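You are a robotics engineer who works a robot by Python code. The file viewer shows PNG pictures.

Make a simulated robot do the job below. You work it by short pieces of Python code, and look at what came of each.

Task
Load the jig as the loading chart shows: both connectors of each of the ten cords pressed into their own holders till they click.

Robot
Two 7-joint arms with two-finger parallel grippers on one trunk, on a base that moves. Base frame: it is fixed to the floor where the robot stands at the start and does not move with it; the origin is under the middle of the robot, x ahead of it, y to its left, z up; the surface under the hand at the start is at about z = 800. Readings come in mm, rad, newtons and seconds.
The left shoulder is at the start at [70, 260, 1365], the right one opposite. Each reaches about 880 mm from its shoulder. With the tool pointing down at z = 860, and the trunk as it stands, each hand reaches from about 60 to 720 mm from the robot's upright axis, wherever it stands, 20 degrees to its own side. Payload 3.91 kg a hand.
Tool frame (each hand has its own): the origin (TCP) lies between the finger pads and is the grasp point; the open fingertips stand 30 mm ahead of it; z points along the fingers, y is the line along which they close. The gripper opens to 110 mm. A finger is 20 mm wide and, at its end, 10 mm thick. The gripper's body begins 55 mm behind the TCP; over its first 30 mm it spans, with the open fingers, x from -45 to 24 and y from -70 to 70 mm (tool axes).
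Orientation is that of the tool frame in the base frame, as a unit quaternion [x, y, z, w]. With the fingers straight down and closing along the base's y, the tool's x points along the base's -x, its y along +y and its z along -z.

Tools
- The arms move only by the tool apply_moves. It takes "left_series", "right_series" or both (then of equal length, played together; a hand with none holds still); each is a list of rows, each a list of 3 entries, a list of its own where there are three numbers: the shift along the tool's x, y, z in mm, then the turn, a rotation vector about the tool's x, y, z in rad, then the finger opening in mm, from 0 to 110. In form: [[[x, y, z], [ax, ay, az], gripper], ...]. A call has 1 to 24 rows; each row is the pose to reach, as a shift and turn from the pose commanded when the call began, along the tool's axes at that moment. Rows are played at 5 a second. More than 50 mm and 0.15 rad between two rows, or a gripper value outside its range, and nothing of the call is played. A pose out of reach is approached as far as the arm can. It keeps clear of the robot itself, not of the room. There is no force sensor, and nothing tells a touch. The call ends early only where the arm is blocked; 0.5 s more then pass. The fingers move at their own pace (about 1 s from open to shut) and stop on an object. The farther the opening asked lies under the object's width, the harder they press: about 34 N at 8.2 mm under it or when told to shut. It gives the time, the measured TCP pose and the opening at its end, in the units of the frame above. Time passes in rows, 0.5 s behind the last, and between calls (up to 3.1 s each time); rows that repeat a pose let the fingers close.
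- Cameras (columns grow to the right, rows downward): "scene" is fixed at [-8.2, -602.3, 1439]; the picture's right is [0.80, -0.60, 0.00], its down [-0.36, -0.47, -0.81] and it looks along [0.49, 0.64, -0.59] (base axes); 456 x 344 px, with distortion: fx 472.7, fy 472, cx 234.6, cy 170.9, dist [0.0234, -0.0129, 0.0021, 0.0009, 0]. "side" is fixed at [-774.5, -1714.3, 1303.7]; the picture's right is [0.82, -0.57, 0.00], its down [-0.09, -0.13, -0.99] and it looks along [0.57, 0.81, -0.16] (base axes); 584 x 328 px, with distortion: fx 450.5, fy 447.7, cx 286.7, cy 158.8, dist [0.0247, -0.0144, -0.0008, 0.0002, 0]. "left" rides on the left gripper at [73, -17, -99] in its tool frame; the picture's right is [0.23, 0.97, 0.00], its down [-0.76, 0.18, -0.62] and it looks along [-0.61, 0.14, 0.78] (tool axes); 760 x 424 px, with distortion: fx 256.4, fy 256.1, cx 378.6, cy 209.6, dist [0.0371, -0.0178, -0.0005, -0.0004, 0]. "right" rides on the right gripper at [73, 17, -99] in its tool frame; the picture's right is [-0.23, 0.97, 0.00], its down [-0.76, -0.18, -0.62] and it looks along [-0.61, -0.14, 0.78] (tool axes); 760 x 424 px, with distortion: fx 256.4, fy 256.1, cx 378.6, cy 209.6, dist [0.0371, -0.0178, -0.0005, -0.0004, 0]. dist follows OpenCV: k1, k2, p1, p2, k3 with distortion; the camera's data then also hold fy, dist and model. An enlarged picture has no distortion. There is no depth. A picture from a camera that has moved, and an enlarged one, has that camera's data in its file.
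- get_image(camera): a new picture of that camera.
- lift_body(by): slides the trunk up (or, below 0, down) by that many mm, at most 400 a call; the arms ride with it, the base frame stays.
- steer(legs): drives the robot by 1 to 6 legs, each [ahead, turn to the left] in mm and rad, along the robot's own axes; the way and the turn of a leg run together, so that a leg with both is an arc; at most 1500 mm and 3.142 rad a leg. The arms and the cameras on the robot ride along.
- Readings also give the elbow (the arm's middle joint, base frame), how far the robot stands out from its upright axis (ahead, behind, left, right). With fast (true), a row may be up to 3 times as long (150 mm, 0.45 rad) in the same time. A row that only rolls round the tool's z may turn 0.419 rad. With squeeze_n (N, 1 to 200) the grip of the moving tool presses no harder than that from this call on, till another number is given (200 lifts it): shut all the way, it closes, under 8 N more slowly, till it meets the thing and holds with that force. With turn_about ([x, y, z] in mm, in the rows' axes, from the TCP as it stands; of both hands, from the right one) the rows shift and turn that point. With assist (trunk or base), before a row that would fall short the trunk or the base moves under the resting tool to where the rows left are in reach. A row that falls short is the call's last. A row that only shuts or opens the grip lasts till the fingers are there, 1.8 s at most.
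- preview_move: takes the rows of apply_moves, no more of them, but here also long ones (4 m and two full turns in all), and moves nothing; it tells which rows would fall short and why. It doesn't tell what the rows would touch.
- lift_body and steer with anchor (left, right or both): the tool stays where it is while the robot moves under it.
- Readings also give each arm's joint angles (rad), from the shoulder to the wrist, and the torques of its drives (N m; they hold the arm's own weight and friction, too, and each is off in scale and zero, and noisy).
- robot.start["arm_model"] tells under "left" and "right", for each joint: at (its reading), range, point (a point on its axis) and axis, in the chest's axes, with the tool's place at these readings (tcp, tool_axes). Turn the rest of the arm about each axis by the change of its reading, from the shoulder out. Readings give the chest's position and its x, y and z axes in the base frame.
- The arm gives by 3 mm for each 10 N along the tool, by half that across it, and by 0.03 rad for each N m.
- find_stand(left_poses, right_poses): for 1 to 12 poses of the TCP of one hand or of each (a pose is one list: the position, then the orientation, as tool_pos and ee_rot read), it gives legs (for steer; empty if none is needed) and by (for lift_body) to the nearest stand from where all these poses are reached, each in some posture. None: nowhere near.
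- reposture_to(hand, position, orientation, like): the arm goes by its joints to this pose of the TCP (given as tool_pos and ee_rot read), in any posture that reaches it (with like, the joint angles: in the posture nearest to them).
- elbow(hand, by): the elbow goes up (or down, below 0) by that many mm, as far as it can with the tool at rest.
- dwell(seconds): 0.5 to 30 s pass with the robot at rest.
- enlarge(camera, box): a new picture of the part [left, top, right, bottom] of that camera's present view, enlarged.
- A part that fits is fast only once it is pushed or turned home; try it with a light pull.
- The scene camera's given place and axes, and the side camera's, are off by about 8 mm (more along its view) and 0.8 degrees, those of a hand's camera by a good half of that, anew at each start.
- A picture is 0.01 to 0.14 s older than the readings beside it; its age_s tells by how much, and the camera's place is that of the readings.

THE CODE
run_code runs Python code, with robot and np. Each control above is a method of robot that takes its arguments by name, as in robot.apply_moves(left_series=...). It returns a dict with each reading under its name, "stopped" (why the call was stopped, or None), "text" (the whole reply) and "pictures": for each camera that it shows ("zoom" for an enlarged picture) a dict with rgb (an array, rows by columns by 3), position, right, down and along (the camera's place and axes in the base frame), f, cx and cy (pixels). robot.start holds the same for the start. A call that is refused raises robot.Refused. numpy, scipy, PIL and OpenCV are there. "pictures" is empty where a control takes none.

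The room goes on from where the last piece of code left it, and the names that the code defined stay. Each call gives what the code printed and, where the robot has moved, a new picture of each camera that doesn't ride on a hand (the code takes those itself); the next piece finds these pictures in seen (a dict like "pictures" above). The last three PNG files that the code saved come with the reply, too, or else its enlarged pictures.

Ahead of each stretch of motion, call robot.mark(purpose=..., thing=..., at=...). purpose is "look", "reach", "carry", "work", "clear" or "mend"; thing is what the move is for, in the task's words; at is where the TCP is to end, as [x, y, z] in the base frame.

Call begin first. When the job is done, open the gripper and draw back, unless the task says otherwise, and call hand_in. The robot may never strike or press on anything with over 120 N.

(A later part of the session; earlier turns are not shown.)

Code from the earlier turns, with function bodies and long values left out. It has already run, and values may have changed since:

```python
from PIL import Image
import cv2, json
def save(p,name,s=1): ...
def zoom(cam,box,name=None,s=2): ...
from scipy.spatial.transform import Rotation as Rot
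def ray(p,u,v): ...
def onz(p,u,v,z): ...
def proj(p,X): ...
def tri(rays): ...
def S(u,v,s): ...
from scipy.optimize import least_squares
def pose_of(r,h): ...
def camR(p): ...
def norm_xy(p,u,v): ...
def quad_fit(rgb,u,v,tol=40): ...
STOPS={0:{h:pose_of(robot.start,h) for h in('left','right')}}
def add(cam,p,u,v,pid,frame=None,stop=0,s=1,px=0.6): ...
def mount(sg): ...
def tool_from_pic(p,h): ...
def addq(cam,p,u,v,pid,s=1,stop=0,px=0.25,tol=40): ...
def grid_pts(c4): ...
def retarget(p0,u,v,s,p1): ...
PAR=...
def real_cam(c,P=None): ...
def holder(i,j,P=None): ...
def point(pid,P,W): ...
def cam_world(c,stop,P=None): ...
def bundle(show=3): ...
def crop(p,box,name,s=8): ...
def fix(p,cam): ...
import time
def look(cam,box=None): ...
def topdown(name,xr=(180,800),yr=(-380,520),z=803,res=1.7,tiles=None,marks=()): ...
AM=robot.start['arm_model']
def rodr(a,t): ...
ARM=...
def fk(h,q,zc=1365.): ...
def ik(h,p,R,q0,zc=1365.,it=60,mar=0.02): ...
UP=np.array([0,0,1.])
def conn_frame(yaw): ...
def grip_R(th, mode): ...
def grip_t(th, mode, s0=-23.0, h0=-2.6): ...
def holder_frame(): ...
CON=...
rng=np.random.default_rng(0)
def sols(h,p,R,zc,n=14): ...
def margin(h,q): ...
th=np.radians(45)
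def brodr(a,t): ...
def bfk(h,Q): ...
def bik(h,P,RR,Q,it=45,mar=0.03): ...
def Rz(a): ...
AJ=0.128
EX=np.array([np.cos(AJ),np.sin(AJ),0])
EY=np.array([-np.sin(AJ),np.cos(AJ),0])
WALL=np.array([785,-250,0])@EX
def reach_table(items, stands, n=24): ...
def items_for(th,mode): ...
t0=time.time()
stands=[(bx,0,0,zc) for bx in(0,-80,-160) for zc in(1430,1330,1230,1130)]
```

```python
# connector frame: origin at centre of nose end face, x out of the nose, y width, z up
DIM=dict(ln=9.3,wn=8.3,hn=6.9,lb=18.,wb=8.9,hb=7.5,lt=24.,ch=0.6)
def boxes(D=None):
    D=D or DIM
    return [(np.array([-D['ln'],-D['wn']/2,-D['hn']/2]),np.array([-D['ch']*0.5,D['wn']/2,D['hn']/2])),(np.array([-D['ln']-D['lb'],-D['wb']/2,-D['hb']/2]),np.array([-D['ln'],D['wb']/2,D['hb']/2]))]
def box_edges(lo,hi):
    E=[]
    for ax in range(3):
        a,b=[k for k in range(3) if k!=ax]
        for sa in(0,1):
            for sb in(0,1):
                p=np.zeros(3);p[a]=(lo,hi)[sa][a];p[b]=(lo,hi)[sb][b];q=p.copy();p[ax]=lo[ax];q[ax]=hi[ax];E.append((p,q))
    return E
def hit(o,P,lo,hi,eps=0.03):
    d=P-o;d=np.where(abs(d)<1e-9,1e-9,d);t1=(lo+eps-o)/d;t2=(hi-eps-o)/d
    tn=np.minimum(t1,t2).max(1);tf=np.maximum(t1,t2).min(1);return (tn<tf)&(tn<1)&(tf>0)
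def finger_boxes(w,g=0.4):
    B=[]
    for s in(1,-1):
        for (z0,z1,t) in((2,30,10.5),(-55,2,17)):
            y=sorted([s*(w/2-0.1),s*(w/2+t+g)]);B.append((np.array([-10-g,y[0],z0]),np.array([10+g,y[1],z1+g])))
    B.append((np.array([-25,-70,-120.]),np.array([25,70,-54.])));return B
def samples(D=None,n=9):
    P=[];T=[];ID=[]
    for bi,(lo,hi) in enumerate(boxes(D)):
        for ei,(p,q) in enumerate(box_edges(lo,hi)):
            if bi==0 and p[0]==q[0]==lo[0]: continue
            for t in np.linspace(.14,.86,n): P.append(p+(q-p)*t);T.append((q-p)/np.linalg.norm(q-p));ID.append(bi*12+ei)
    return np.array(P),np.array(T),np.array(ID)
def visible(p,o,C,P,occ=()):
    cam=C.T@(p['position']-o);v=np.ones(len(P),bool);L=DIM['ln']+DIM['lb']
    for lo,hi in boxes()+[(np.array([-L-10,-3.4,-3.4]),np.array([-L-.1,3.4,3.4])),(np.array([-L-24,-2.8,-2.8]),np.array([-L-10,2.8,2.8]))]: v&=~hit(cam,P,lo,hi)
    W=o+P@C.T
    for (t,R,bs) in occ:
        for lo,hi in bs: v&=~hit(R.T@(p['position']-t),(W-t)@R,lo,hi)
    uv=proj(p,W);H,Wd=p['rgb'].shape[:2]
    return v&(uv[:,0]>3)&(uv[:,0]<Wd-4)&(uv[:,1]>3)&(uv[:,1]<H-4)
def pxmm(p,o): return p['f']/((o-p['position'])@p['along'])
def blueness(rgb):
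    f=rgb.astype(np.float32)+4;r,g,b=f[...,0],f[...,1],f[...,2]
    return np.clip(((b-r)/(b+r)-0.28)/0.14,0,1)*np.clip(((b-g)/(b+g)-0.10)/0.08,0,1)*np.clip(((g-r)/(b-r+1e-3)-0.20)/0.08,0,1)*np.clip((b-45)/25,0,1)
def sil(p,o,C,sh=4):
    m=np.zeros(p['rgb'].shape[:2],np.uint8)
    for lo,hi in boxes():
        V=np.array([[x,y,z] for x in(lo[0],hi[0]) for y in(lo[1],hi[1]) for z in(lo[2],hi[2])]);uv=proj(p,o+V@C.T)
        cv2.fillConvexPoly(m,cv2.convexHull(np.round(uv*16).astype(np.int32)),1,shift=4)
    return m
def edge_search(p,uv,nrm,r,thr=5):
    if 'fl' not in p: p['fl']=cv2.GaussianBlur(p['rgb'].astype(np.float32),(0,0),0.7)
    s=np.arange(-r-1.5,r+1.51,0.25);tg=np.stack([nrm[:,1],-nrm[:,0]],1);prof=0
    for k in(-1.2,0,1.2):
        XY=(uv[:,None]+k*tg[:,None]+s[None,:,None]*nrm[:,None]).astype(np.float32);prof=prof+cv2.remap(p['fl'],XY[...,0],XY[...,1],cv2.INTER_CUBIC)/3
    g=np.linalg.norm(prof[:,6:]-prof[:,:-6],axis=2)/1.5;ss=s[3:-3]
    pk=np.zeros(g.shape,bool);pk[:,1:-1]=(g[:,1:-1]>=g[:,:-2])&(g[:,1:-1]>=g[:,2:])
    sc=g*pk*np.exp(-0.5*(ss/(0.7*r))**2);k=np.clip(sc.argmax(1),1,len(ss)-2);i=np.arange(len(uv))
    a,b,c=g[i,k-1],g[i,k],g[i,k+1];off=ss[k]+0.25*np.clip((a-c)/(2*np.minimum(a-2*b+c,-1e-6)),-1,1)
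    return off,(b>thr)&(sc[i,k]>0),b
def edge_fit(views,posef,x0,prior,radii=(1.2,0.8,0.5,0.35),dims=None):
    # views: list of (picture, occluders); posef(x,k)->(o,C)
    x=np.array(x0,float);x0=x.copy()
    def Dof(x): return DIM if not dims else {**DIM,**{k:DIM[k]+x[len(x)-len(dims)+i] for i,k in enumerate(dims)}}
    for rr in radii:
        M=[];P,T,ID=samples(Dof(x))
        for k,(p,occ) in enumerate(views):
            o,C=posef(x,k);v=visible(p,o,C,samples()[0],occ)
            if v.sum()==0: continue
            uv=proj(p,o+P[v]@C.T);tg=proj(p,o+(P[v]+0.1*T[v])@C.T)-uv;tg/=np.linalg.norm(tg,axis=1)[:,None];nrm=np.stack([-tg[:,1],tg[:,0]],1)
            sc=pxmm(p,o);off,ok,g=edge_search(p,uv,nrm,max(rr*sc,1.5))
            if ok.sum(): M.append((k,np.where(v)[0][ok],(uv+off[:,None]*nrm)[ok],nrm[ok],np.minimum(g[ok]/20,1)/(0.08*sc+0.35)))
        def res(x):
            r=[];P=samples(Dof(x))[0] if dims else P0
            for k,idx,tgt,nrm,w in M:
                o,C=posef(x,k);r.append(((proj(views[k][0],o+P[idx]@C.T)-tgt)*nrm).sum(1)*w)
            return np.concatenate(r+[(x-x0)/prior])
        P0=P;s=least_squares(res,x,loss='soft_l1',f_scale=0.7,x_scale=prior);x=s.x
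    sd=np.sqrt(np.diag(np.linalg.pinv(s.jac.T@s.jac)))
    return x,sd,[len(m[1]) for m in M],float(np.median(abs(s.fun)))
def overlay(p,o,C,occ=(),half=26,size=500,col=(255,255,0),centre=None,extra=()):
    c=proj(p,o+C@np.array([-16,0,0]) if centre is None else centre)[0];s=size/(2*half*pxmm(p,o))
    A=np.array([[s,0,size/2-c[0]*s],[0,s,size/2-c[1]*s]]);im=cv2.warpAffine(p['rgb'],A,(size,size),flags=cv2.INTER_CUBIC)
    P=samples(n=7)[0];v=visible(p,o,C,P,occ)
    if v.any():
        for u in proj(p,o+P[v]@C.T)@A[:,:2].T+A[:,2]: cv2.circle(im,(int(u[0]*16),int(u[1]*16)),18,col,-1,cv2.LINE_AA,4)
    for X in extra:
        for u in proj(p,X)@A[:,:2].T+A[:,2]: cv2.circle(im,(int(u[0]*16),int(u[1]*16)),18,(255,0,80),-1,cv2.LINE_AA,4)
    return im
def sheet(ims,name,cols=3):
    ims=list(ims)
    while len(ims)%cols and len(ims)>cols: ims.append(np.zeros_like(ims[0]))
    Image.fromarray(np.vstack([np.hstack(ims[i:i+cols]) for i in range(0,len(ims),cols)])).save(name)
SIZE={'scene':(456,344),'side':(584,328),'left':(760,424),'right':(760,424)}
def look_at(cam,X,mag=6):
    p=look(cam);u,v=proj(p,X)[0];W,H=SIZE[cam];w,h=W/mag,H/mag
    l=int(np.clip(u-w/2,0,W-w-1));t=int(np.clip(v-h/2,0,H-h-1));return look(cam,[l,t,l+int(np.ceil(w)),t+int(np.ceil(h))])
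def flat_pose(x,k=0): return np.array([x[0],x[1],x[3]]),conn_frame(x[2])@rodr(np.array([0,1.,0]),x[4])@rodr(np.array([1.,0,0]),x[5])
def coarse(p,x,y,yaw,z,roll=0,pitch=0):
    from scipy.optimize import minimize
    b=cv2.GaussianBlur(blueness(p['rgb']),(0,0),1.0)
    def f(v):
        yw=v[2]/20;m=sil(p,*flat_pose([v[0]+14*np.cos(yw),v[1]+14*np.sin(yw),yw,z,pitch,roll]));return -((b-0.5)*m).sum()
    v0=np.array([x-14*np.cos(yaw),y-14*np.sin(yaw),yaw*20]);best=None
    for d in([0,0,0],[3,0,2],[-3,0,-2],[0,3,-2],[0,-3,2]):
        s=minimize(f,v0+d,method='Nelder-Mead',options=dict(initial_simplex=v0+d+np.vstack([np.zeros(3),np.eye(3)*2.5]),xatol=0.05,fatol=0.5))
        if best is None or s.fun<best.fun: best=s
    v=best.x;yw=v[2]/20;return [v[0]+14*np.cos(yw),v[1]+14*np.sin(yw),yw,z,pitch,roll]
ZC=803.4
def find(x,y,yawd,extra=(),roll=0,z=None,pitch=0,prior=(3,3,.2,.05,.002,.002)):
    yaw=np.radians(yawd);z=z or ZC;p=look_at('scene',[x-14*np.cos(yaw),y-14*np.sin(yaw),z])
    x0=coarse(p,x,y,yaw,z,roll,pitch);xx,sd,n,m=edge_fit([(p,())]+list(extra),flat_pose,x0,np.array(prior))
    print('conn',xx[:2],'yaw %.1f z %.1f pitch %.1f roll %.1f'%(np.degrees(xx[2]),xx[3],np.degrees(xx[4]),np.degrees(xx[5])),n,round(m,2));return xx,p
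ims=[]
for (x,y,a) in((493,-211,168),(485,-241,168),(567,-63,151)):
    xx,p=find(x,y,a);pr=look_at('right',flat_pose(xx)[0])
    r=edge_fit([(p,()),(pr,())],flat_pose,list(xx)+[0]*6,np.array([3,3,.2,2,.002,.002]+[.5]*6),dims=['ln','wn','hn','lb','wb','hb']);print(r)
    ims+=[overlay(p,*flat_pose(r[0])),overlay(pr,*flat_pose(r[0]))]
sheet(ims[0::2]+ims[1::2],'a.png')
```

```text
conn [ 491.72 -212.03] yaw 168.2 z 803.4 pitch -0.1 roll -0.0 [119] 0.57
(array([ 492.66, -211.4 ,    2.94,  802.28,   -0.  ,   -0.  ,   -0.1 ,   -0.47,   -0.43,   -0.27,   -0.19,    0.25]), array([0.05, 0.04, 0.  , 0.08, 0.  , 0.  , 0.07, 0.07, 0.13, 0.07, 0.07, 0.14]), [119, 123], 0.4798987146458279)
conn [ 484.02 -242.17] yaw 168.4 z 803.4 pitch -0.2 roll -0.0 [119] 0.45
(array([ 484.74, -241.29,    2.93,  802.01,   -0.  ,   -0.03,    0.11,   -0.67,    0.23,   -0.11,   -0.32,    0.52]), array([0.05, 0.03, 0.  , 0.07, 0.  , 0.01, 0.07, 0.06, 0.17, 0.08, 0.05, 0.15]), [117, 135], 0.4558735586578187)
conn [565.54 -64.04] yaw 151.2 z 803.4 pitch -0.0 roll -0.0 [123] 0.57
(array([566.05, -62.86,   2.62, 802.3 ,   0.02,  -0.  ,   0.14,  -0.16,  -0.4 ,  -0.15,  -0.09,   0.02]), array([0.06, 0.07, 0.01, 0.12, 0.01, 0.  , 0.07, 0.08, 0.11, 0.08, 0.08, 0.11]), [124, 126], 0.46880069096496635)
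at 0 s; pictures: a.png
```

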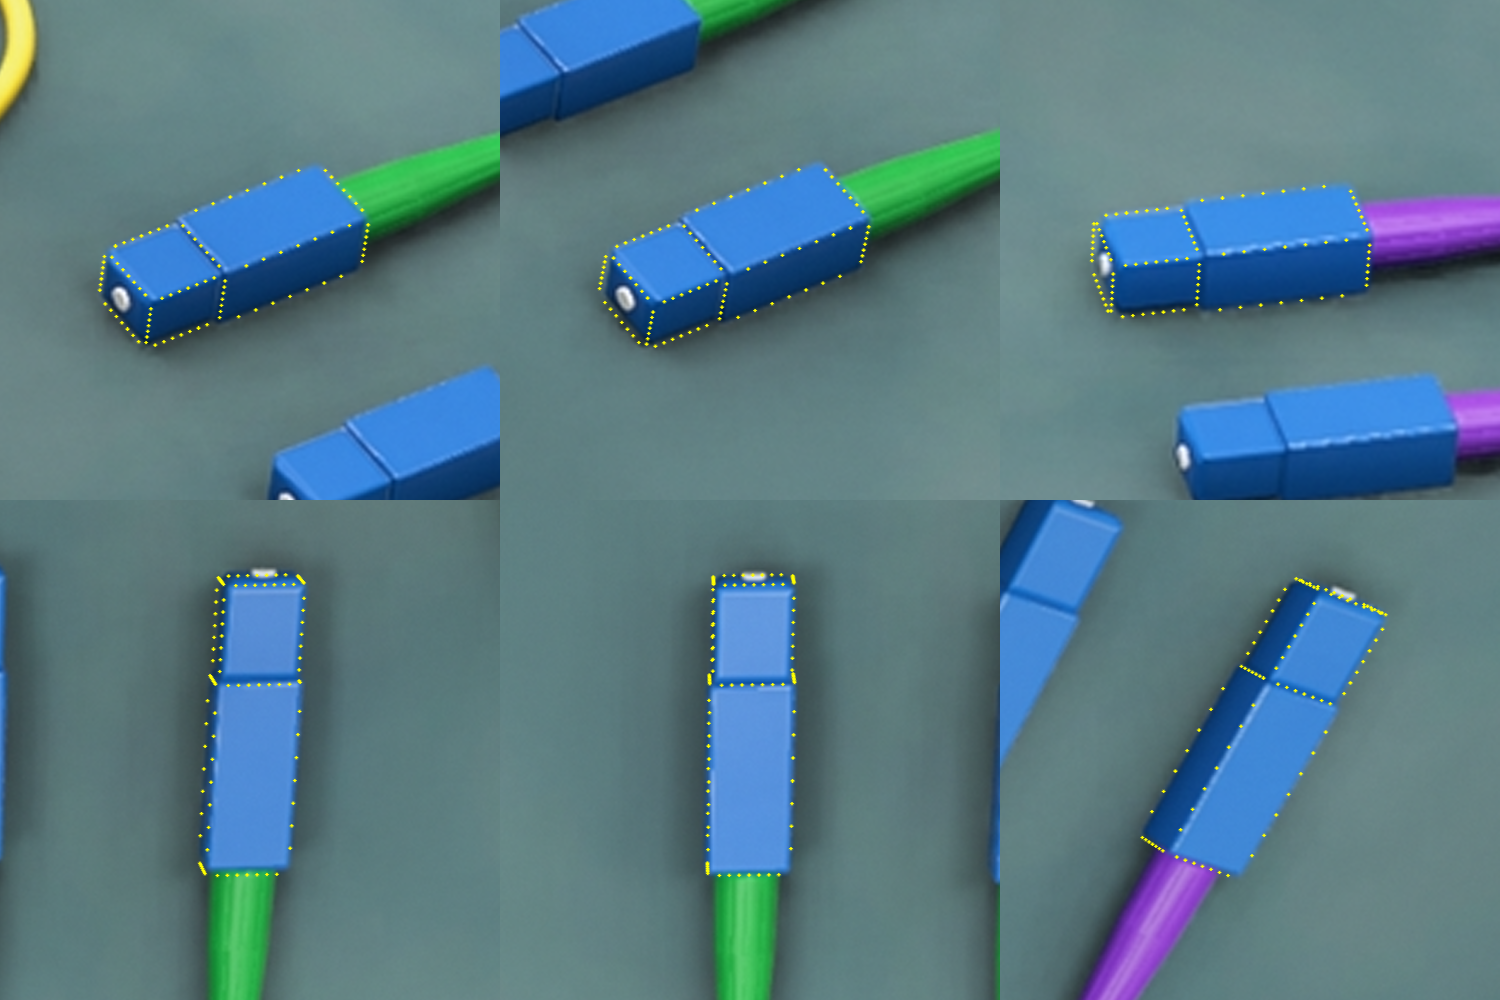

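```python
DIM.update(ln=9.3,wn=8.1,hn=6.8,lb=17.9,wb=8.8,hb=7.6);ZC=802.8
R00=np.diag([1.,-1,-1]);X_=np.array([1.,0,0]);Y_=np.array([0,1.,0])
def eul2R(e): return Rz(e[0])@rodr(X_,e[2])@rodr(Y_,-e[1])@R00      # heading, tilt, side lean
def R2eul(R,near=0):
    M=R@R00;y=M[:,1];psi=np.arctan2(-y[0],y[1]);rho=np.arcsin(y[2]);N=(Rz(psi)@rodr(X_,rho)).T@M
    return np.array([psi+2*np.pi*np.round((near-psi)/2/np.pi),np.arctan2(N[2,0],N[0,0]),rho])
TIP=np.array([0,0,30.])
def state(p,R,w,near=0): return np.r_[p+R@TIP,R2eul(R,near),w]     # fingertip centre, angles, opening
def unstate(s): R=eul2R(s[3:6]);return s[:3]-R@TIP,R
CMD={h:state(*STOPS[0][h],110,near={'left':np.pi,'right':-np.pi}[h]) for h in('left','right')}
print(CMD)
def to_rows(h,Ss):
    p0,R0_=unstate(CMD[h]);rows=[]
    for s in Ss:
        p,R=unstate(s);rows.append([(R0_.T@(p-p0)).tolist(),Rot.from_matrix(R0_.T@R).as_rotvec().tolist(),float(np.clip(s[6],0,110))])
    return rows
def prev(h,Ss):
    r=robot.preview_move(**{h+'_series':to_rows(h,Ss)});return r['text']
def pick_state(x,thd,w=20,s0=None,h0=0.9,near=0):
    o,C=flat_pose(x);th=np.radians(thd)
    if s0 is None: s0=-DIM['ln']-20*np.sin(th)-(1.0 if thd>=55 else 0.3)
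    return state(o+C@grip_t(th,-1,s0,h0-DIM['hb']/2),C@grip_R(th,-1),w,near)
def inhand_nom(thd,s0=None,h0=0.9):
    th=np.radians(thd)
    if s0 is None: s0=-DIM['ln']-20*np.sin(th)-(1.0 if thd>=55 else 0.3)
    G=grip_R(th,-1);return -G.T@grip_t(th,-1,s0,h0-DIM['hb']/2),G.T      # connector pose in the tool frame
def HID(n): return 'ABCD'.index(n[0]),int(n[1])-1
def ins_state(name,ih,dz,w=0,off=(0,0)):
    C=holder_frame();R=C@ih[1].T;return state(holder(*HID(name))+dz*UP+off[0]*EX+off[1]*EY-R@ih[0],R,w,0)
def shifted(s,d,w=None):
    s=np.array(s,float);s[:3]+=d
    if w is not None: s[6]=w
    return s
g1,_=find(493,-211,168);g2,_=find(485,-241,168)
for thd in(55,60,65,70):
    pk=pick_state(g1,thd);a=CMD['right'];up=shifted(pk,[0,0,80]);ins=ins_state('A3',inhand_nom(thd),5)
    mid=(up+ins)/2;mid[2]=960
    Ss=[a+(up-a)*t for t in(.25,.5,.75,1)]+[pk,up,mid,shifted(ins,[0,0,40]),ins]
    print(thd,pk,'\n',prev('right',Ss))
```

```text
{'left': array([ 594.51,  149.91, 1041.8 ,    3.14,   -0.  ,    0.  ,  110.  ]), 'right': array([ 495.97, -268.81, 1095.12,   -3.14,    0.  ,   -0.  ,  110.  ])}
conn [ 492.24 -211.65] yaw 168.0 z 802.8 pitch -0.1 roll -0.0 [120] 0.46
conn [ 484.5  -241.79] yaw 168.0 z 802.8 pitch -0.1 roll -0.0 [118] 0.4
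55 [ 510.33 -215.5   805.62   -0.21   -0.61    0.     20.  ] 
 right hand would fall short: row 5, 6, 8 (row 5: joint 3 at its end (1 is at the shoulder); short by 79.0 mm and 0.017 rad; another posture of the arm reaches the last pose; with assist the robot looks for a place from which the rows are in reach)
60 [ 510.79 -215.6   804.88   -0.21   -0.52    0.     20.  ] 
 right hand would fall short: row 5, 8 (row 5: joint 3 at its end (1 is at the shoulder); short by 19.0 mm and 0.0 rad; another posture of the arm reaches the last pose; with assist the robot looks for a place from which the rows are in reach)
65 [ 511.18 -215.68  804.11   -0.21   -0.44    0.     20.  ] 
 right hand would fall short: row 8, 9 (row 8: the arm would meet the robot's body; short by 3.0 mm and 0.105 rad; another posture of the arm reaches the last pose; with assist the robot looks for a place from which the rows are in reach)
70 [ 511.51 -215.75  803.3    -0.21   -0.35    0.     20.  ] 
 right hand would fall short: row 9 (row 9: the arm would meet the robot's body; short by 16.0 mm and 0.0 rad; another posture of the arm reaches the last pose; with assist the robot looks for a place from which the rows are in reach)
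at 0 s; pictures: scene, side, 047_zoom.png, 049_zoom.png
```

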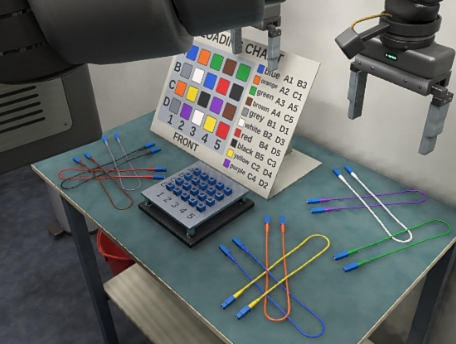

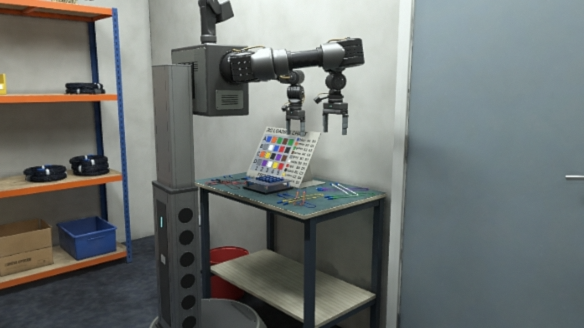

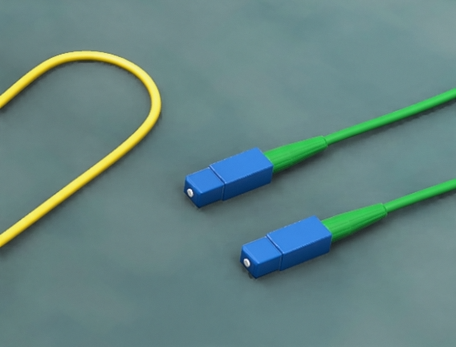

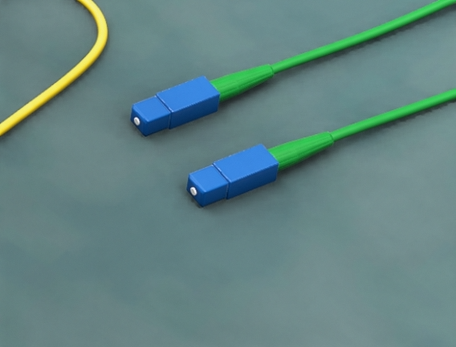

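```python
def P7(s): p,R=unstate(s);return p.tolist()+Rot.from_matrix(R).as_quat().tolist()
def cx(k): x,y,a=CON[k];return [x,y,np.radians(a),ZC,0,0]
def fs(l=None,r=None):
    kw={}
    if l: kw['left_poses']=[P7(s) for s in l]
    if r: kw['right_poses']=[P7(s) for s in r]
    o=robot.find_stand(**kw);return o['text'] if isinstance(o,dict) and 'text' in o else o
for thd in(45,55,60,65,70):
    ih=inhand_nom(thd)
    print(thd,'green+A3',fs(r=[pick_state(g1,thd),ins_state('A3',ih,-9),ins_state('A3',ih,40),ins_state('A5',ih,-9)]))
    print(thd,'R all',fs(r=[ins_state(n,ih,-9) for n in('A1','D1','D5','A5')]))
    print(thd,'L all',fs(l=[ins_state(n,ih,-9) for n in('A1','D1','D5','A5')]))
z1=look('side',[130,30,290,330]);save(z1,'a.png',2)
sc=look('scene');sd_=look('side')
print(tri([ray(sc,103,133),ray(sd_,248,114)]))
```

```text
45 green+A3 legs: [[0.0, -1.571], [75.0, 0.0], [0.0, 1.833]]
by: -500.0
45 R all legs: []
by: 0.0
45 L all legs: []
by: 0.0
55 green+A3 legs: [[0.0, 0.785], [106.1, 0.0], [0.0, -0.524]]
by: 0.0
55 R all legs: []
by: 0.0
55 L all legs: [[0.0, -1.571], [-75.0, 0.0], [0.0, 1.571]]
by: 0.0
60 green+A3 legs: [[0.0, 0.785], [106.1, 0.0], [0.0, -0.524]]
by: 0.0
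60 R all legs: [[0.0, -1.571], [-75.0, 0.0], [0.0, 1.571]]
by: 0.0
60 L all legs: [[-75.0, 0.0]]
by: 0.0
65 green+A3 legs: [[0.0, 0.785], [106.1, 0.0], [0.0, -0.524]]
by: 0.0
65 R all legs: [[0.0, -1.571], [-75.0, 0.0], [0.0, 1.571]]
by: 0.0
65 L all legs: [[0.0, -1.571], [75.0, 0.0], [0.0, 1.571]]
by: 0.0
70 green+A3 legs: [[0.0, 0.785], [106.1, 0.0], [0.0, -0.785]]
by: -100.0
70 R all legs: [[0.0, -1.571], [-75.0, 0.0], [0.0, 1.571]]
by: 0.0
70 L all legs: [[0.0, -1.571], [75.0, 0.0], [0.0, 1.571]]
by: 0.0
Traceback (most recent call last):
  File "code17", line 14, in <module>
    z1=look('side',[130,30,290,330]);save(z1,'a.png',2)
  File "code12", line 6, in look
    p=robot.get_image(camera=cam)['pictures'][cam] if box is None else zoom(cam,box)
                                                                       ~~~~^^^^^^^^^
  File "code2", line 3, in zoom
    z=robot.enlarge(camera=cam,box=[int(b) for b in box])['pictures']['zoom']
      ~~~~~~~~~~~~~^^^^^^^^^^^^^^^^^^^^^^^^^^^^^^^^^^^^^^
Refused: 330 is not a number from 0 to 328
at 0 s; pictures: scene, side
```

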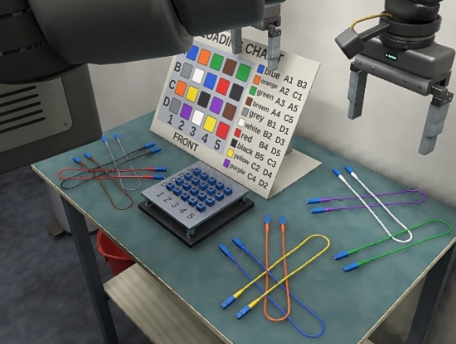

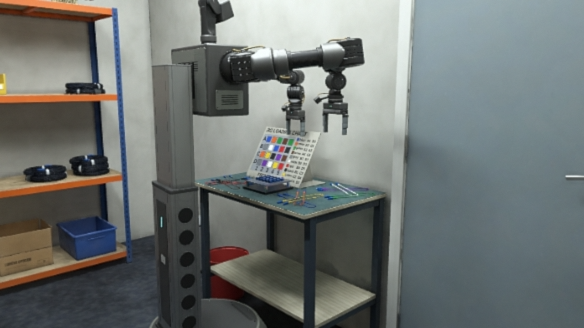

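```python
import re,io,contextlib
def to_stand(s,st):
    s=np.array(s,float);s[:3]=Rz(-st[2])@(s[:3]-[st[0],st[1],st[3]]);s[3]-=st[2];return s
def pv(h,Ss,st=(0,0,0,0),short=True):
    t=prev(h,[to_stand(s,st) for s in Ss])
    m=re.search(r'fall short: row ([\d, ]+) \(row \d+: ([^;(]*)',t)
    if not short: return t
    return 'ok' if not m else m.group(1).replace(' ','')+':'+m.group(2).replace('the arm would meet the robot\'s ','').replace(' at its end ','')[:12]
def seq(pk,name,thd,h='right',a=None):
    a=CMD[h] if a is None else a;up=shifted(pk,[0,0,60]);ins=ins_state(name,inhand_nom(thd),-12)
    mid=(up+ins)/2;mid[2]=940
    return [a+(up-a)*t for t in(.5,1)]+[pk,up,mid,shifted(ins,[0,0,50]),ins]
t0=time.time()
for st in[(0,0,0,0),(0,0,0,-50),(0,0,0,-100),(0,0,0,50),(-50,0,0,0),(-50,0,0,-60),(0,0,.2,0),(0,0,.2,-50),(-50,0,.2,0),(0,0,-.2,0),(0,0,-.2,-60)]:
    print(st,[ (thd,pv('right',seq(pick_state(g1,thd),'A3',thd),st)) for thd in(55,58,61,64,68)])
print(time.time()-t0)
```

```text
(0, 0, 0, 0) [(55, '2,3,4,6:joint 3'), (58, '3,4,6:joint 3'), (61, '3,6,7:joint 3'), (64, '6,7:body'), (68, '7:body')]
(0, 0, 0, -50) [(55, '3,6,7:joint 3'), (58, '6,7:body'), (61, '6:body'), (64, '6:body'), (68, '6:body')]
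(0, 0, 0, -100) [(55, '6,7:joint 5, 7'), (58, '6,7:joint 5, 7'), (61, '6,7:joint 5, 7'), (64, '6,7:joint 5, 7'), (68, '6,7:joint 5, 7')]
(0, 0, 0, 50) [(55, '2,3,4,7:joint 3'), (58, '2,3,4,7:joint 3'), (61, '3,4,7:joint 3'), (64, '3,7:joint 3'), (68, '6,7:body')]
(-50, 0, 0, 0) [(55, '2,3,4,5,6,7:joint 3'), (58, '2,3,4,5,6,7:joint 3'), (61, '2,3,4,6,7:joint 3'), (64, '2,3,4,6,7:joint 3'), (68, '3,4,6,7:joint 3')]
(-50, 0, 0, -60) [(55, '2,3,4,6,7:joint 3'), (58, '2,3,4,6:joint 3'), (61, '2,3,4,6:joint 3'), (64, '3,6:joint 3'), (68, 'ok')]
(0, 0, 0.2, 0) [(55, '6,7:joint 2, 5'), (58, '6,7:joint 2, 3, '), (61, '6,7:joint 2, 3, '), (64, '6,7:joint 2, 3, '), (68, '6,7:joint 2, 3, ')]
(0, 0, 0.2, -50) [(55, '6,7:joint 2, 5'), (58, '6,7:joint 2, 5'), (61, '6,7:joint 2, 5'), (64, '6,7:joint 2, 5'), (68, '6,7:joint 2, 5')]
(-50, 0, 0.2, 0) [(55, '2,3,4,6,7:joint 3'), (58, '3,6,7:joint 3'), (61, '6,7:joint 2, 3, '), (64, '6,7:joint 3, 5'), (68, '6,7:joint 3, 5')]
(0, 0, -0.2, 0) [(55, '2,3,4,5,6,7:joint 3'), (58, '2,3,4,5,6,7:joint 3'), (61, '2,3,4,5,6,7:joint 3'), (64, '2,3,4,5,6,7:joint 3'), (68, '3,4,5,6,7:joint 3')]
(0, 0, -0.2, -60) [(55, '2,3,4,5,6,7:joint 3'), (58, '2,3,4,5,6,7:joint 3'), (61, '2,3,4,5,6,7:joint 3'), (64, '3,4,5,6,7:joint 3'), (68, '5,6,7:joint 5, 7')]
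34.91683578491211
at 0 s; pictures: scene, side
```

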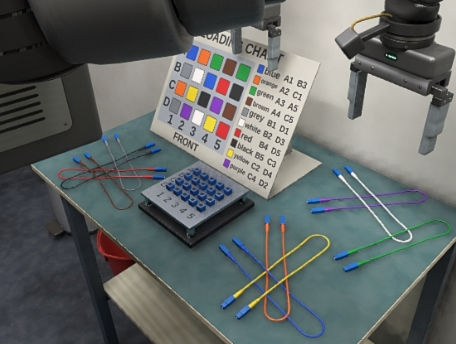

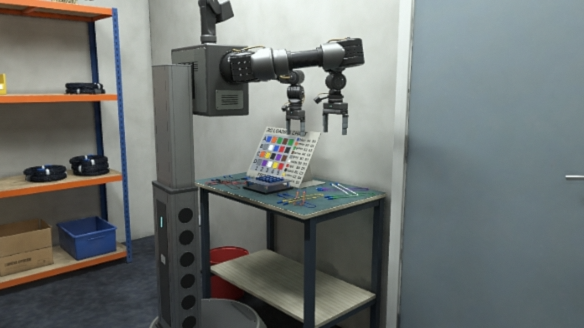

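```python
def seq2(h,k,thd,names):
    pk=pick_state(cx(k),thd);a=CMD[h];up=shifted(pk,[0,0,60]);Ss=[a+(up-a)*.5,up,pk,up]
    ins=[ins_state(n,inhand_nom(thd),-12) for n in names];mid=(up+ins[0])/2;mid[2]=940
    return Ss+[mid,shifted(ins[0],[0,0,40])]+ins
for bx in(-80,-140,-200):
  for dz in(40,0,-60):
    st=(bx,0,0,dz)
    print(st,'R blue',[(t,pv('right',seq2('right','blue',t,['A1','D1','D5','A5']),st)) for t in(45,55,65)],'L black',[(t,pv('left',seq2('left','black',t,['A1','D1','D5','A5']),st)) for t in(45,55)])
```

```text
(-80, 0, 0, 40) R blue [(45, '6,7,8,9,10:body'), (55, '6,7,8,9,10:body'), (65, '6,7,8,9,10:the arm woul')] L black [(45, '1,5,6,9,10:joint 3'), (55, '1,2,5,6,7,8,9,10:joint 5, 7')]
(-80, 0, 0, 0) R blue [(45, '6,7,8:body'), (55, '6,7,8:body'), (65, '6,7,8,9,10:body')] L black [(45, '5,6,7,8,9,10:joint 6'), (55, '1,2,5,6,7,8,9,10:joint 5, 7')]
(-80, 0, 0, -60) R blue [(45, '6,7,8,9,10:joint 5, 7'), (55, '6,7,8,9,10:body'), (65, '6,7,8:body')] L black [(45, '5,6,8,9,10:joint 7'), (55, '1,2,5,6,7,8,9,10:joint 5, 7')]
(-140, 0, 0, 40) R blue [(45, '6,7,8,9,10:body'), (55, '6,7,8,9,10:body'), (65, '5,6:the arm woul')] L black [(45, '1,2,6,7,8,9,10:joint 3'), (55, '1,2,6,7,8,9,10:joint 5, 7')]
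(-140, 0, 0, 0) R blue [(45, '6,7,8,9,10:body'), (55, '6,7,8,9,10:body'), (65, '6,7,8,9,10:the arm woul')] L black [(45, '1,2,5,6,9,10:joint 3'), (55, '1,2,5,6,7,8,9,10:joint 5, 7')]
(-140, 0, 0, -60) R blue [(45, '6,7,8,9:body'), (55, '6,7,8:body'), (65, '6:the arm woul')] L black [(45, '1,2,5,6,7,8,9,10:joint 3'), (55, '1,2,5,6,8,9,10:joint 5, 7')]
(-200, 0, 0, 40) R blue [(45, '6,7,8,9,10:body'), (55, '5,6:the arm woul'), (65, '5,6:the arm woul')] L black [(45, '1,2:joint 3'), (55, '1,2:joint 5, 7')]
(-200, 0, 0, 0) R blue [(45, '6,7,8,9,10:body'), (55, '6:the arm woul'), (65, '5,6:the arm woul')] L black [(45, '1,2,6,7,8,9,10:joint 3'), (55, '1,2,3,4,5,6:joint 5, 7')]
(-200, 0, 0, -60) R blue [(45, '6,7,8,9,10:body'), (55, '6,7,8,9,10:body'), (65, '5,6:the arm woul')] L black [(45, '1,2,5,6,7,8,9,10:joint 3'), (55, '1,2,3,4,5,6,8:joint 5, 7')]
at 0 s; pictures: scene, side
```

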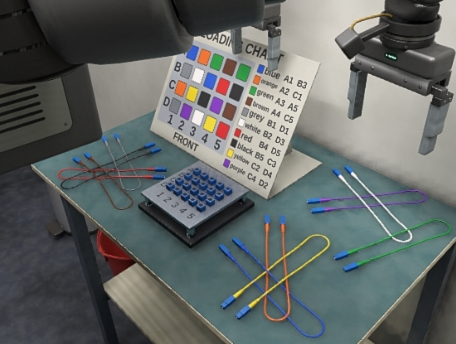

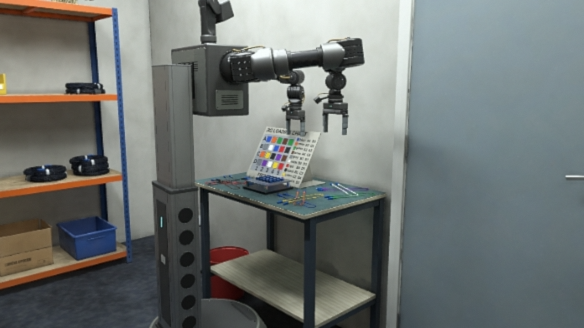

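```python
z1=look('side',[130,0,380,140]);save(z1,'a.png',2.5)
z1=look('side',[130,170,400,327]);save(z1,'b.png',2.5)
sc=look('scene');sd_=look('side')
print(tri([ray(sc,103,133),ray(sd_,248,114)]))
o=robot.preview_move(right_series=to_rows('right',[shifted(CMD['right'],[0,0,-50])]));print({k:v for k,v in o.items() if k!='pictures'})
print(pv('right',seq2('right','blue',45,['A1','D1','D5','A5']),(-140,0,0,0),False))
print(pv('right',seq2('right','blue',55,['A1','D1','D5','A5']),(-200,0,0,0),False))
```

```text
(array([ 133.53, -164.45, 1184.75]), [1.34, 1.34])
{'stopped': None, 'text': 'every row is in reach', 'every row is in reach': ''}
right hand would fall short: row 6, 7, 8, 9, 10 (row 6: the arm would meet the robot's body; short by 10.0 mm and 0.524 rad; another posture of the arm reaches the last pose; with assist the robot looks for a place from which the rows are in reach)
right hand would fall short: row 6 (row 6: the arm would meet the other arm; short by 100.0 mm and 5.306 rad; another posture of the arm reaches the last pose; with assist the robot looks for a place from which the rows are in reach)
at 0 s; pictures: scene, side, a.png, b.png
```

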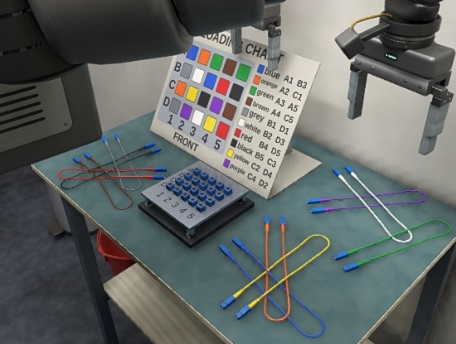

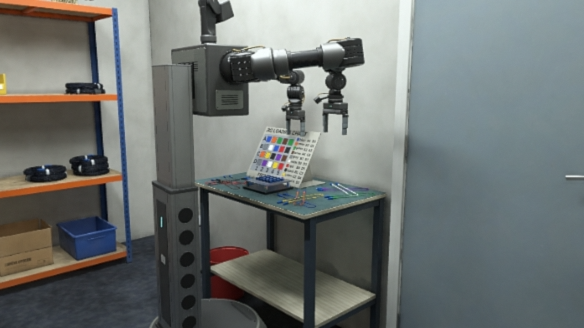

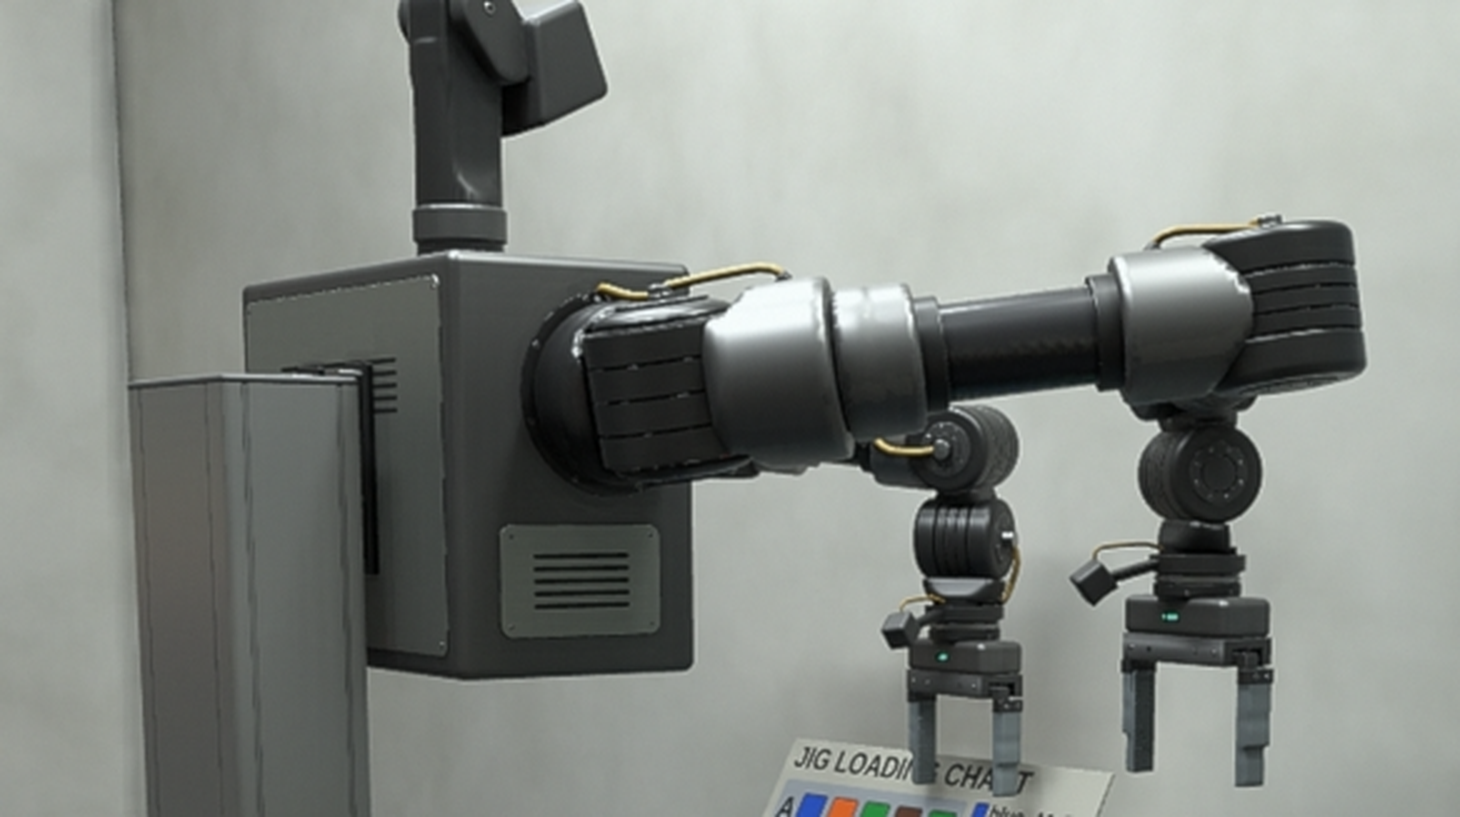

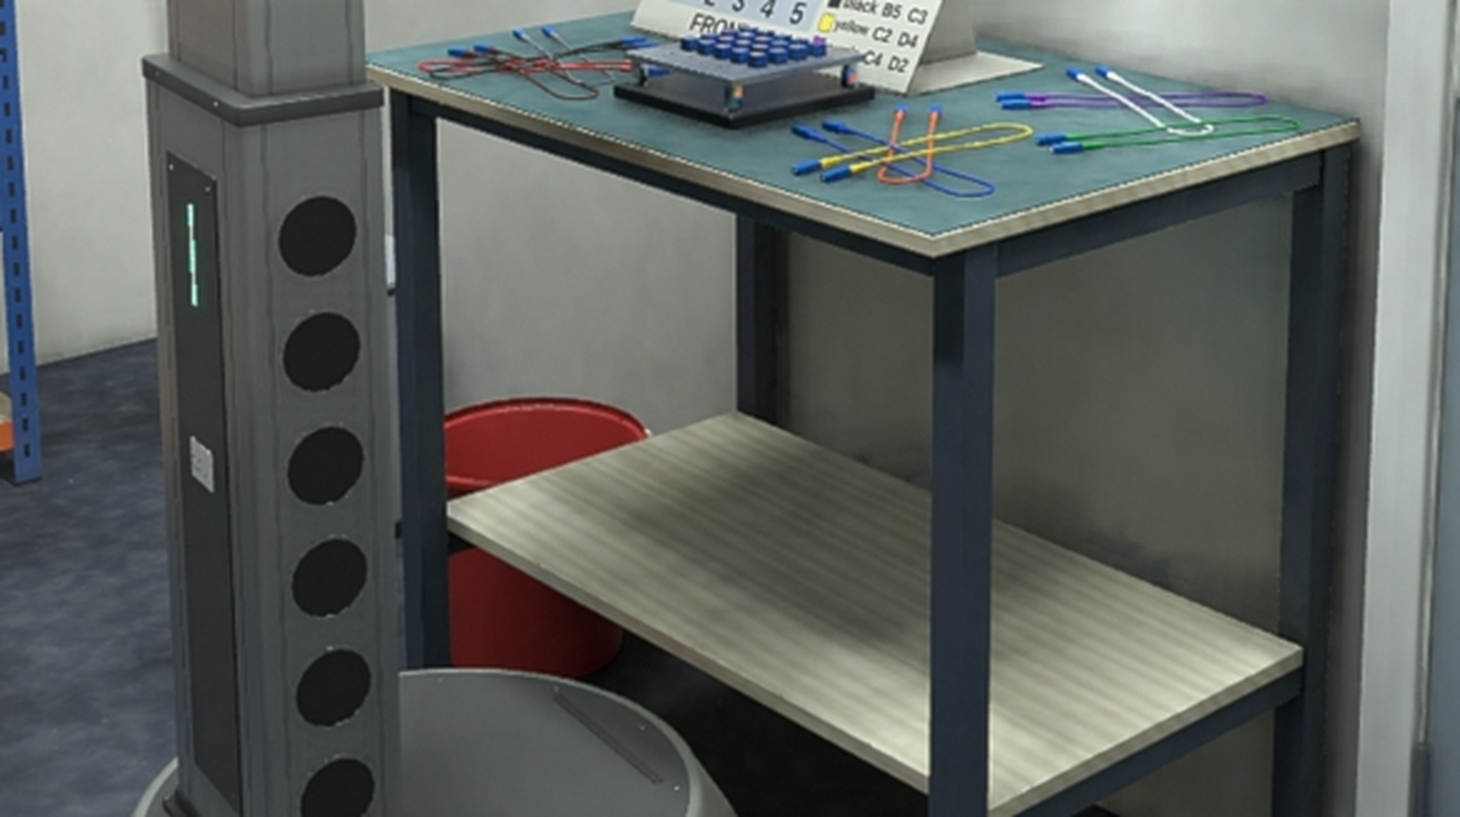

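```python
def short(t):
    ms=re.findall(r'(left|right) hand would fall short: row ([\d, ]+) \(row \d+: ([^;(]*)',t)
    return 'ok' if not ms else ' '.join(m[0][0].upper()+m[1].replace(' ','')+':'+m[2].replace("the arm would meet the ",'').replace("robot's ",'').replace(' at its end ','').replace('joint ','j')[:10] for m in ms)
PARK={'left':np.array([420,380,1020,np.pi,0,0,110.]),'right':np.array([460,-330,1050,-np.pi,0,0,110.])}
def pv(h,Ss,st=(0,0,0,0),full=False,park=True):
    o='left' if h=='right' else 'right';kw={h+'_series':to_rows(h,[to_stand(s,st) for s in Ss])}
    if park: kw[o+'_series']=to_rows(o,[PARK[o]]*len(Ss))
    t=robot.preview_move(**kw)['text'];return t if full else short(t)
def seq2(h,k,thd,names,st):
    pk=pick_state(cx(k),thd,near=0.5 if h=='left' else 0);a=CMD[h].copy();a[:3]=Rz(st[2])@a[:3]+[st[0],st[1],st[3]];a[3]+=st[2]
    up=shifted(pk,[0,0,60]);m=a+(up-a)*.5;m[2]=min(m[2],960)
    ins=[ins_state(n,inhand_nom(thd),-12) for n in names];mid=(up+ins[0])/2;mid[2]=930
    return [m,up,pk,up,mid,shifted(ins[0],[0,0,40])]+ins
for bx in(-60,-150,-230):
  for hd in(0,.13,.3):
    st=(bx,0,hd,0)
    print(st,'R blue',[(t,pv('right',seq2('right','blue',t,['A1','D1','D5','A5'],st),st)) for t in(45,60)],'L red',[(t,pv('left',seq2('left','red',t,['A1','D1','D5','A5'],st),st)) for t in(45,60)])
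```

```text
(-60, 0, 0, 0) R blue [(45, 'R6,7,8,9:body'), (60, 'R6,7,8:body')] L red [(45, 'L6,8,9,10:j3, 5'), (60, 'L6,7,8,9,10:j3, 5')]
(-60, 0, 0.13, 0) R blue [(45, 'R8,9:j2, 5'), (60, 'R6,7,8,9,10:j2, 5')] L red [(45, 'L9,10:body'), (60, 'L6,9,10:body')]
(-60, 0, 0.3, 0) R blue [(45, 'R8,9,10:j2, 5'), (60, 'R6,7,8,9,10:j2, 5')] L red [(45, 'L6,9,10:body'), (60, 'L6,9,10:body')]
(-150, 0, 0, 0) R blue [(45, 'R6,7,8,9,10:body'), (60, 'R6,7,8,9,10:body')] L red [(45, 'ok'), (60, 'L6,8,9:j3, 5')]
(-150, 0, 0.13, 0) R blue [(45, 'ok'), (60, 'ok')] L red [(45, 'L9,10:body'), (60, 'L6,7,9,10:body')]
(-150, 0, 0.3, 0) R blue [(45, 'ok'), (60, 'R8,9,10:j2, 3, 5')] L red [(45, 'L6,7,8,9,10:body'), (60, 'L6,7,8,9,10:body')]
(-230, 0, 0, 0) R blue [(45, 'R6,7,8,9,10:j2, 3'), (60, 'R6,7,8:body')] L red [(45, 'ok'), (60, 'ok')]
(-230, 0, 0.13, 0) R blue [(45, 'ok'), (60, 'ok')] L red [(45, 'L6,7,8,9,10:body'), (60, 'L6,7,8,9,10:body')]
(-230, 0, 0.3, 0) R blue [(45, 'ok'), (60, 'ok')] L red [(45, 'L6,7,8,9,10:body'), (60, 'L6,10:body')]
at 0 s; pictures: scene, side
```

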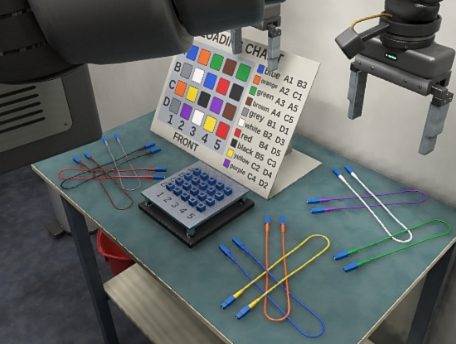

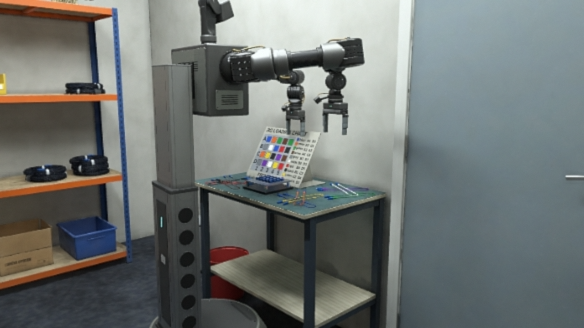

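```python
def from_stand(s,st):
    s=np.array(s,float);s[:3]=Rz(st[2])@s[:3]+[st[0],st[1],st[3]];s[3]+=st[2];return s
def two_stand(h,pk,names,thd,st1,st2):
    a=CMD[h];up=to_stand(shifted(pk,[0,0,50]),st1);m=a+(up-a)*.5
    ins=[to_stand(ins_state(n,inhand_nom(thd),-12),st2) for n in names];mid=(up+ins[0])/2;mid[2]=930-st2[3]
    return pv(h,[m,up,to_stand(pk,st1),up,mid,shifted(ins[0],[0,0,40])]+ins)
for hd in(.22,.32):
  for f in(0,50):
    for dz in(0,-50):
      st1=(f*np.cos(hd),f*np.sin(hd),hd,dz);b=-170;st2=(b*np.cos(hd),b*np.sin(hd),hd,dz)
      print(hd,f,dz,[(t,two_stand('right',pick_state(g1,t),['A3','A5','A1','D1','D5'],t,st1,st2)) for t in(46,50,55)])
```

```text
0.22 0 0 [(46, 'R3:j3'), (50, 'ok'), (55, 'ok')]
0.22 0 -50 [(46, 'ok'), (50, 'ok'), (55, 'ok')]
0.22 50 0 [(46, 'ok'), (50, 'ok'), (55, 'ok')]
0.22 50 -50 [(46, 'ok'), (50, 'ok'), (55, 'ok')]
0.32 0 0 [(46, 'ok'), (50, 'ok'), (55, 'ok')]
0.32 0 -50 [(46, 'ok'), (50, 'R11:j3, 5'), (55, 'R10,11:j2, 5')]
0.32 50 0 [(46, 'ok'), (50, 'ok'), (55, 'ok')]
0.32 50 -50 [(46, 'ok'), (50, 'R11:j3, 5'), (55, 'R10,11:j2, 5')]
at 0 s; pictures: scene, side
```

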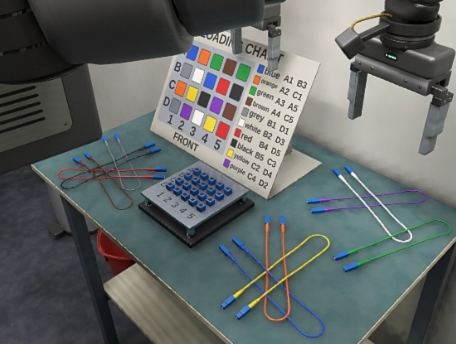

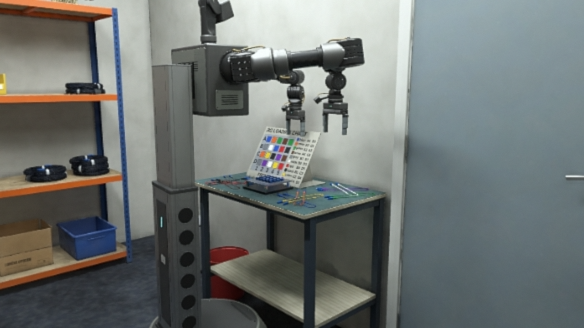

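```python
LAST={}
def measure(h):
    p=robot.get_image(camera=h)['pictures'][h];return tool_from_pic(p,h)
def mstate(h):
    p,R=measure(h);return state(p,R,LAST.get(h+'_gripper_width',110),CMD[h][3])
def report(r,hs):
    LAST.update({k:v for k,v in r.items() if k!='pictures'})
    if r['stopped']: print('STOPPED',r['stopped'])
    for h in hs:
        m=mstate(h);e=m-CMD[h]
        print('t=%.1f'%r['time_s'],h,'tip',m[:3],'err',e[:3],np.round(e[3:6],4).tolist(),'w',r[h+'_gripper_width'],'q',np.round(r[h+'_joint angles'],2),'chest',r['chest position'][2])
def dense(h,W,blend=0.5):
    W=[CMD[h]]+[np.array(w,float) for w in W];pts=[W[0]]
    for i in range(1,len(W)-1):
        a=W[i]+(W[i-1]-W[i])*(blend if i>1 else min(1,2*blend)*0.8);b=W[i]+(W[i+1]-W[i])*blend
        pts+=[pts[-1]+(a-pts[-1])*t for t in np.linspace(0,1,30)[1:]]
        pts+=[(1-t)**2*a+2*t*(1-t)*W[i]+t*t*b for t in np.linspace(0,1,40)[1:]]
    pts+=[pts[-1]+(W[-1]-pts[-1])*t for t in np.linspace(0,1,40)[1:]]
    return np.array(pts)
def flow(h,W,step=40,rot=0.14,n=None,ein=(.45,.8),eout=(.7,.4,.18),blend=0.5):
    D=dense(h,W,blend);PR=[unstate(s) for s in D]
    c=np.r_[0,np.cumsum([max(np.linalg.norm(a[0]-b[0])/step,Rot.from_matrix(a[1].T@b[1]).magnitude()/rot,1e-6) for a,b in zip(PR[:-1],PR[1:])])]
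    m=max(int(np.ceil(c[-1]-sum(ein)-sum(eout))),0) if n is None else n-len(ein)-len(eout)
    v=np.r_[ein,np.ones(m),eout];u=np.cumsum(v)/v.sum()*c[-1]
    return [np.array([np.interp(t,c,D[:,k]) for k in range(7)]) for t in u]
def play(h,Ss,other=None,check=True,**kw):
    o='left' if h=='right' else 'right';r=None
    if check:
        k=np.unique(np.round(np.linspace(0,len(Ss)-1,min(24,len(Ss)))).astype(int));a={h+'_series':to_rows(h,[Ss[i] for i in k])}
        if other is not None: a[o+'_series']=to_rows(o,[other[i] for i in k])
        t=robot.preview_move(**a)['text']
        if 'every row' not in t: raise RuntimeError(t)
    nch=int(np.ceil(len(Ss)/24));cuts=np.round(np.linspace(0,len(Ss),nch+1)).astype(int)
    for i,j in zip(cuts[:-1],cuts[1:]):
        a={h+'_series':to_rows(h,Ss[i:j])}
        if other is not None: a[o+'_series']=to_rows(o,other[i:j])
        r=robot.apply_moves(**a,**kw);CMD[h]=np.array(Ss[j-1])
        if other is not None: CMD[o]=np.array(other[j-1])
        if r['stopped']: print(r['text'][:400]);break
    report(r,[h]+([o] if other is not None else []));return r
def body(fn,**kw):
    before={h:measure(h) for h in CMD};r=fn(**kw);LAST.update({k:v for k,v in r.items() if k!='pictures'})
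    for h in CMD:
        p,R=unstate(CMD[h]);p0,R0_=before[h];p1,R1=measure(h);Tm=R1@R0_.T
        CMD[h]=state(p1+Tm@(p-p0),Tm@R,CMD[h][6],CMD[h][3])
    print('base',r['robot x, y, heading'],'chest',r['chest position'],r['stopped']);return r
def mark(purpose,thing,s): robot.mark(purpose=purpose,thing=thing,at=[round(float(v),1) for v in unstate(s)[0]])
pk=pick_state(g1,50);pre=shifted(pk,[0,0,22])
mark('reach','green cord, first connector',pre)
r=body(robot.steer,legs=[[0,0.25]]);print(r['text'],CMD)
Ss=flow('right',[shifted(pk,[0,0,70],22),pre]);print(len(Ss),pv('right',Ss[-23:]+[pk],park=False,full=True))
for s in Ss: print(s)
```

```text
base [-4.0, 0.4, 0.25] chest [0.9, 1.5, 1364.6] None
time_s: 1.7
left_tool_pos: [538.4, 293.0, 1071.9]
left_ee_rot: [-0.124, 0.992, 0.0, 0.0]
left_gripper_width: 109.8
left_joint angles: [1.576, 0.262, -1.688, 1.279, -1.461, 0.038, 2.59]
left_joint torques: [33.07, -0.96, 7.66, 1.2, 0.25, -0.17, 0.0]
left_elbow: [347.5, 423.6, 1363.4]
right_tool_pos: [547.5, -137.8, 1125.4]
right_ee_rot: [-0.125, 0.992, 0.0, 0.0]
right_gripper_width: 110.0
right_joint angles: [1.747, 0.675, -1.749, 1.918, -1.461, 0.106, 2.806]
right_joint torques: [21.84, 0.16, 8.61, 0.85, -0.14, 0.11, 0.16]
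right_elbow: [485.5, -365.6, 1416.8]
trunk travel left (down, up): [-875.0, 65.0]
robot x, y, heading: [-4.0, 0.4, 0.25]
stands out: [648.0, 284.0, 402.0, 542.0]
chest position: [0.9, 1.5, 1364.6]
chest axes: [[0.9691, 0.2466, -0.0002], [-0.2466, 0.9691, -0.0009], [-0.0001, 0.001, 1.0]] {'left': array([ 537.99,  291.77, 1041.79,    3.39,    0.  ,    0.  ,  110.  ]), 'right': array([ 546.19, -136.97, 1095.74,   -2.89,    0.  ,    0.  ,  110.  ])}
23 every row is in reach
[ 545.36 -138.74 1090.77   -2.83   -0.01    0.    108.01]
[ 543.87 -141.88 1081.95   -2.72   -0.04    0.    104.47]
[ 542.   -145.82 1070.92   -2.59   -0.08    0.    100.05]
[ 540.14 -149.75 1059.89   -2.45   -0.11    0.     95.62]
[ 538.28 -153.69 1048.86   -2.32   -0.15    0.     91.2 ]
[ 536.41 -157.62 1037.79   -2.18   -0.18    0.     86.78]
[ 534.55 -161.56 1026.67   -2.05   -0.22    0.     82.35]
[ 532.69 -165.49 1015.49   -1.91   -0.25    0.     77.92]
[ 530.82 -169.43 1004.24   -1.78   -0.29    0.     73.49]
[ 528.96 -173.36  992.92   -1.64   -0.32    0.     69.05]
[ 527.1  -177.29  981.51   -1.51   -0.36    0.     64.61]
[ 525.23 -181.23  970.     -1.37   -0.39    0.     60.17]
[ 523.37 -185.16  958.37   -1.24   -0.43    0.     55.72]
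[ 521.51 -189.1   946.59   -1.11   -0.46    0.     51.27]
[ 519.64 -193.03  934.65   -0.97   -0.5     0.     46.81]
[ 517.78 -196.97  922.47   -0.84   -0.54    0.     42.34]
[ 515.92 -200.9   909.99   -0.7    -0.57    0.     37.85]
[ 514.05 -204.83  897.07   -0.57   -0.61    0.     33.35]
[ 512.19 -208.77  883.41   -0.43   -0.64    0.     28.82]
[ 510.33 -212.7   868.12   -0.3    -0.68    0.     24.22]
[ 509.12 -215.25  851.39   -0.21   -0.7     0.     20.96]
[ 509.12 -215.25  835.47   -0.21   -0.7     0.     20.3 ]
[ 509.12 -215.25  828.31   -0.21   -0.7     0.     20.  ]
at 2 s; pictures: scene, side
```

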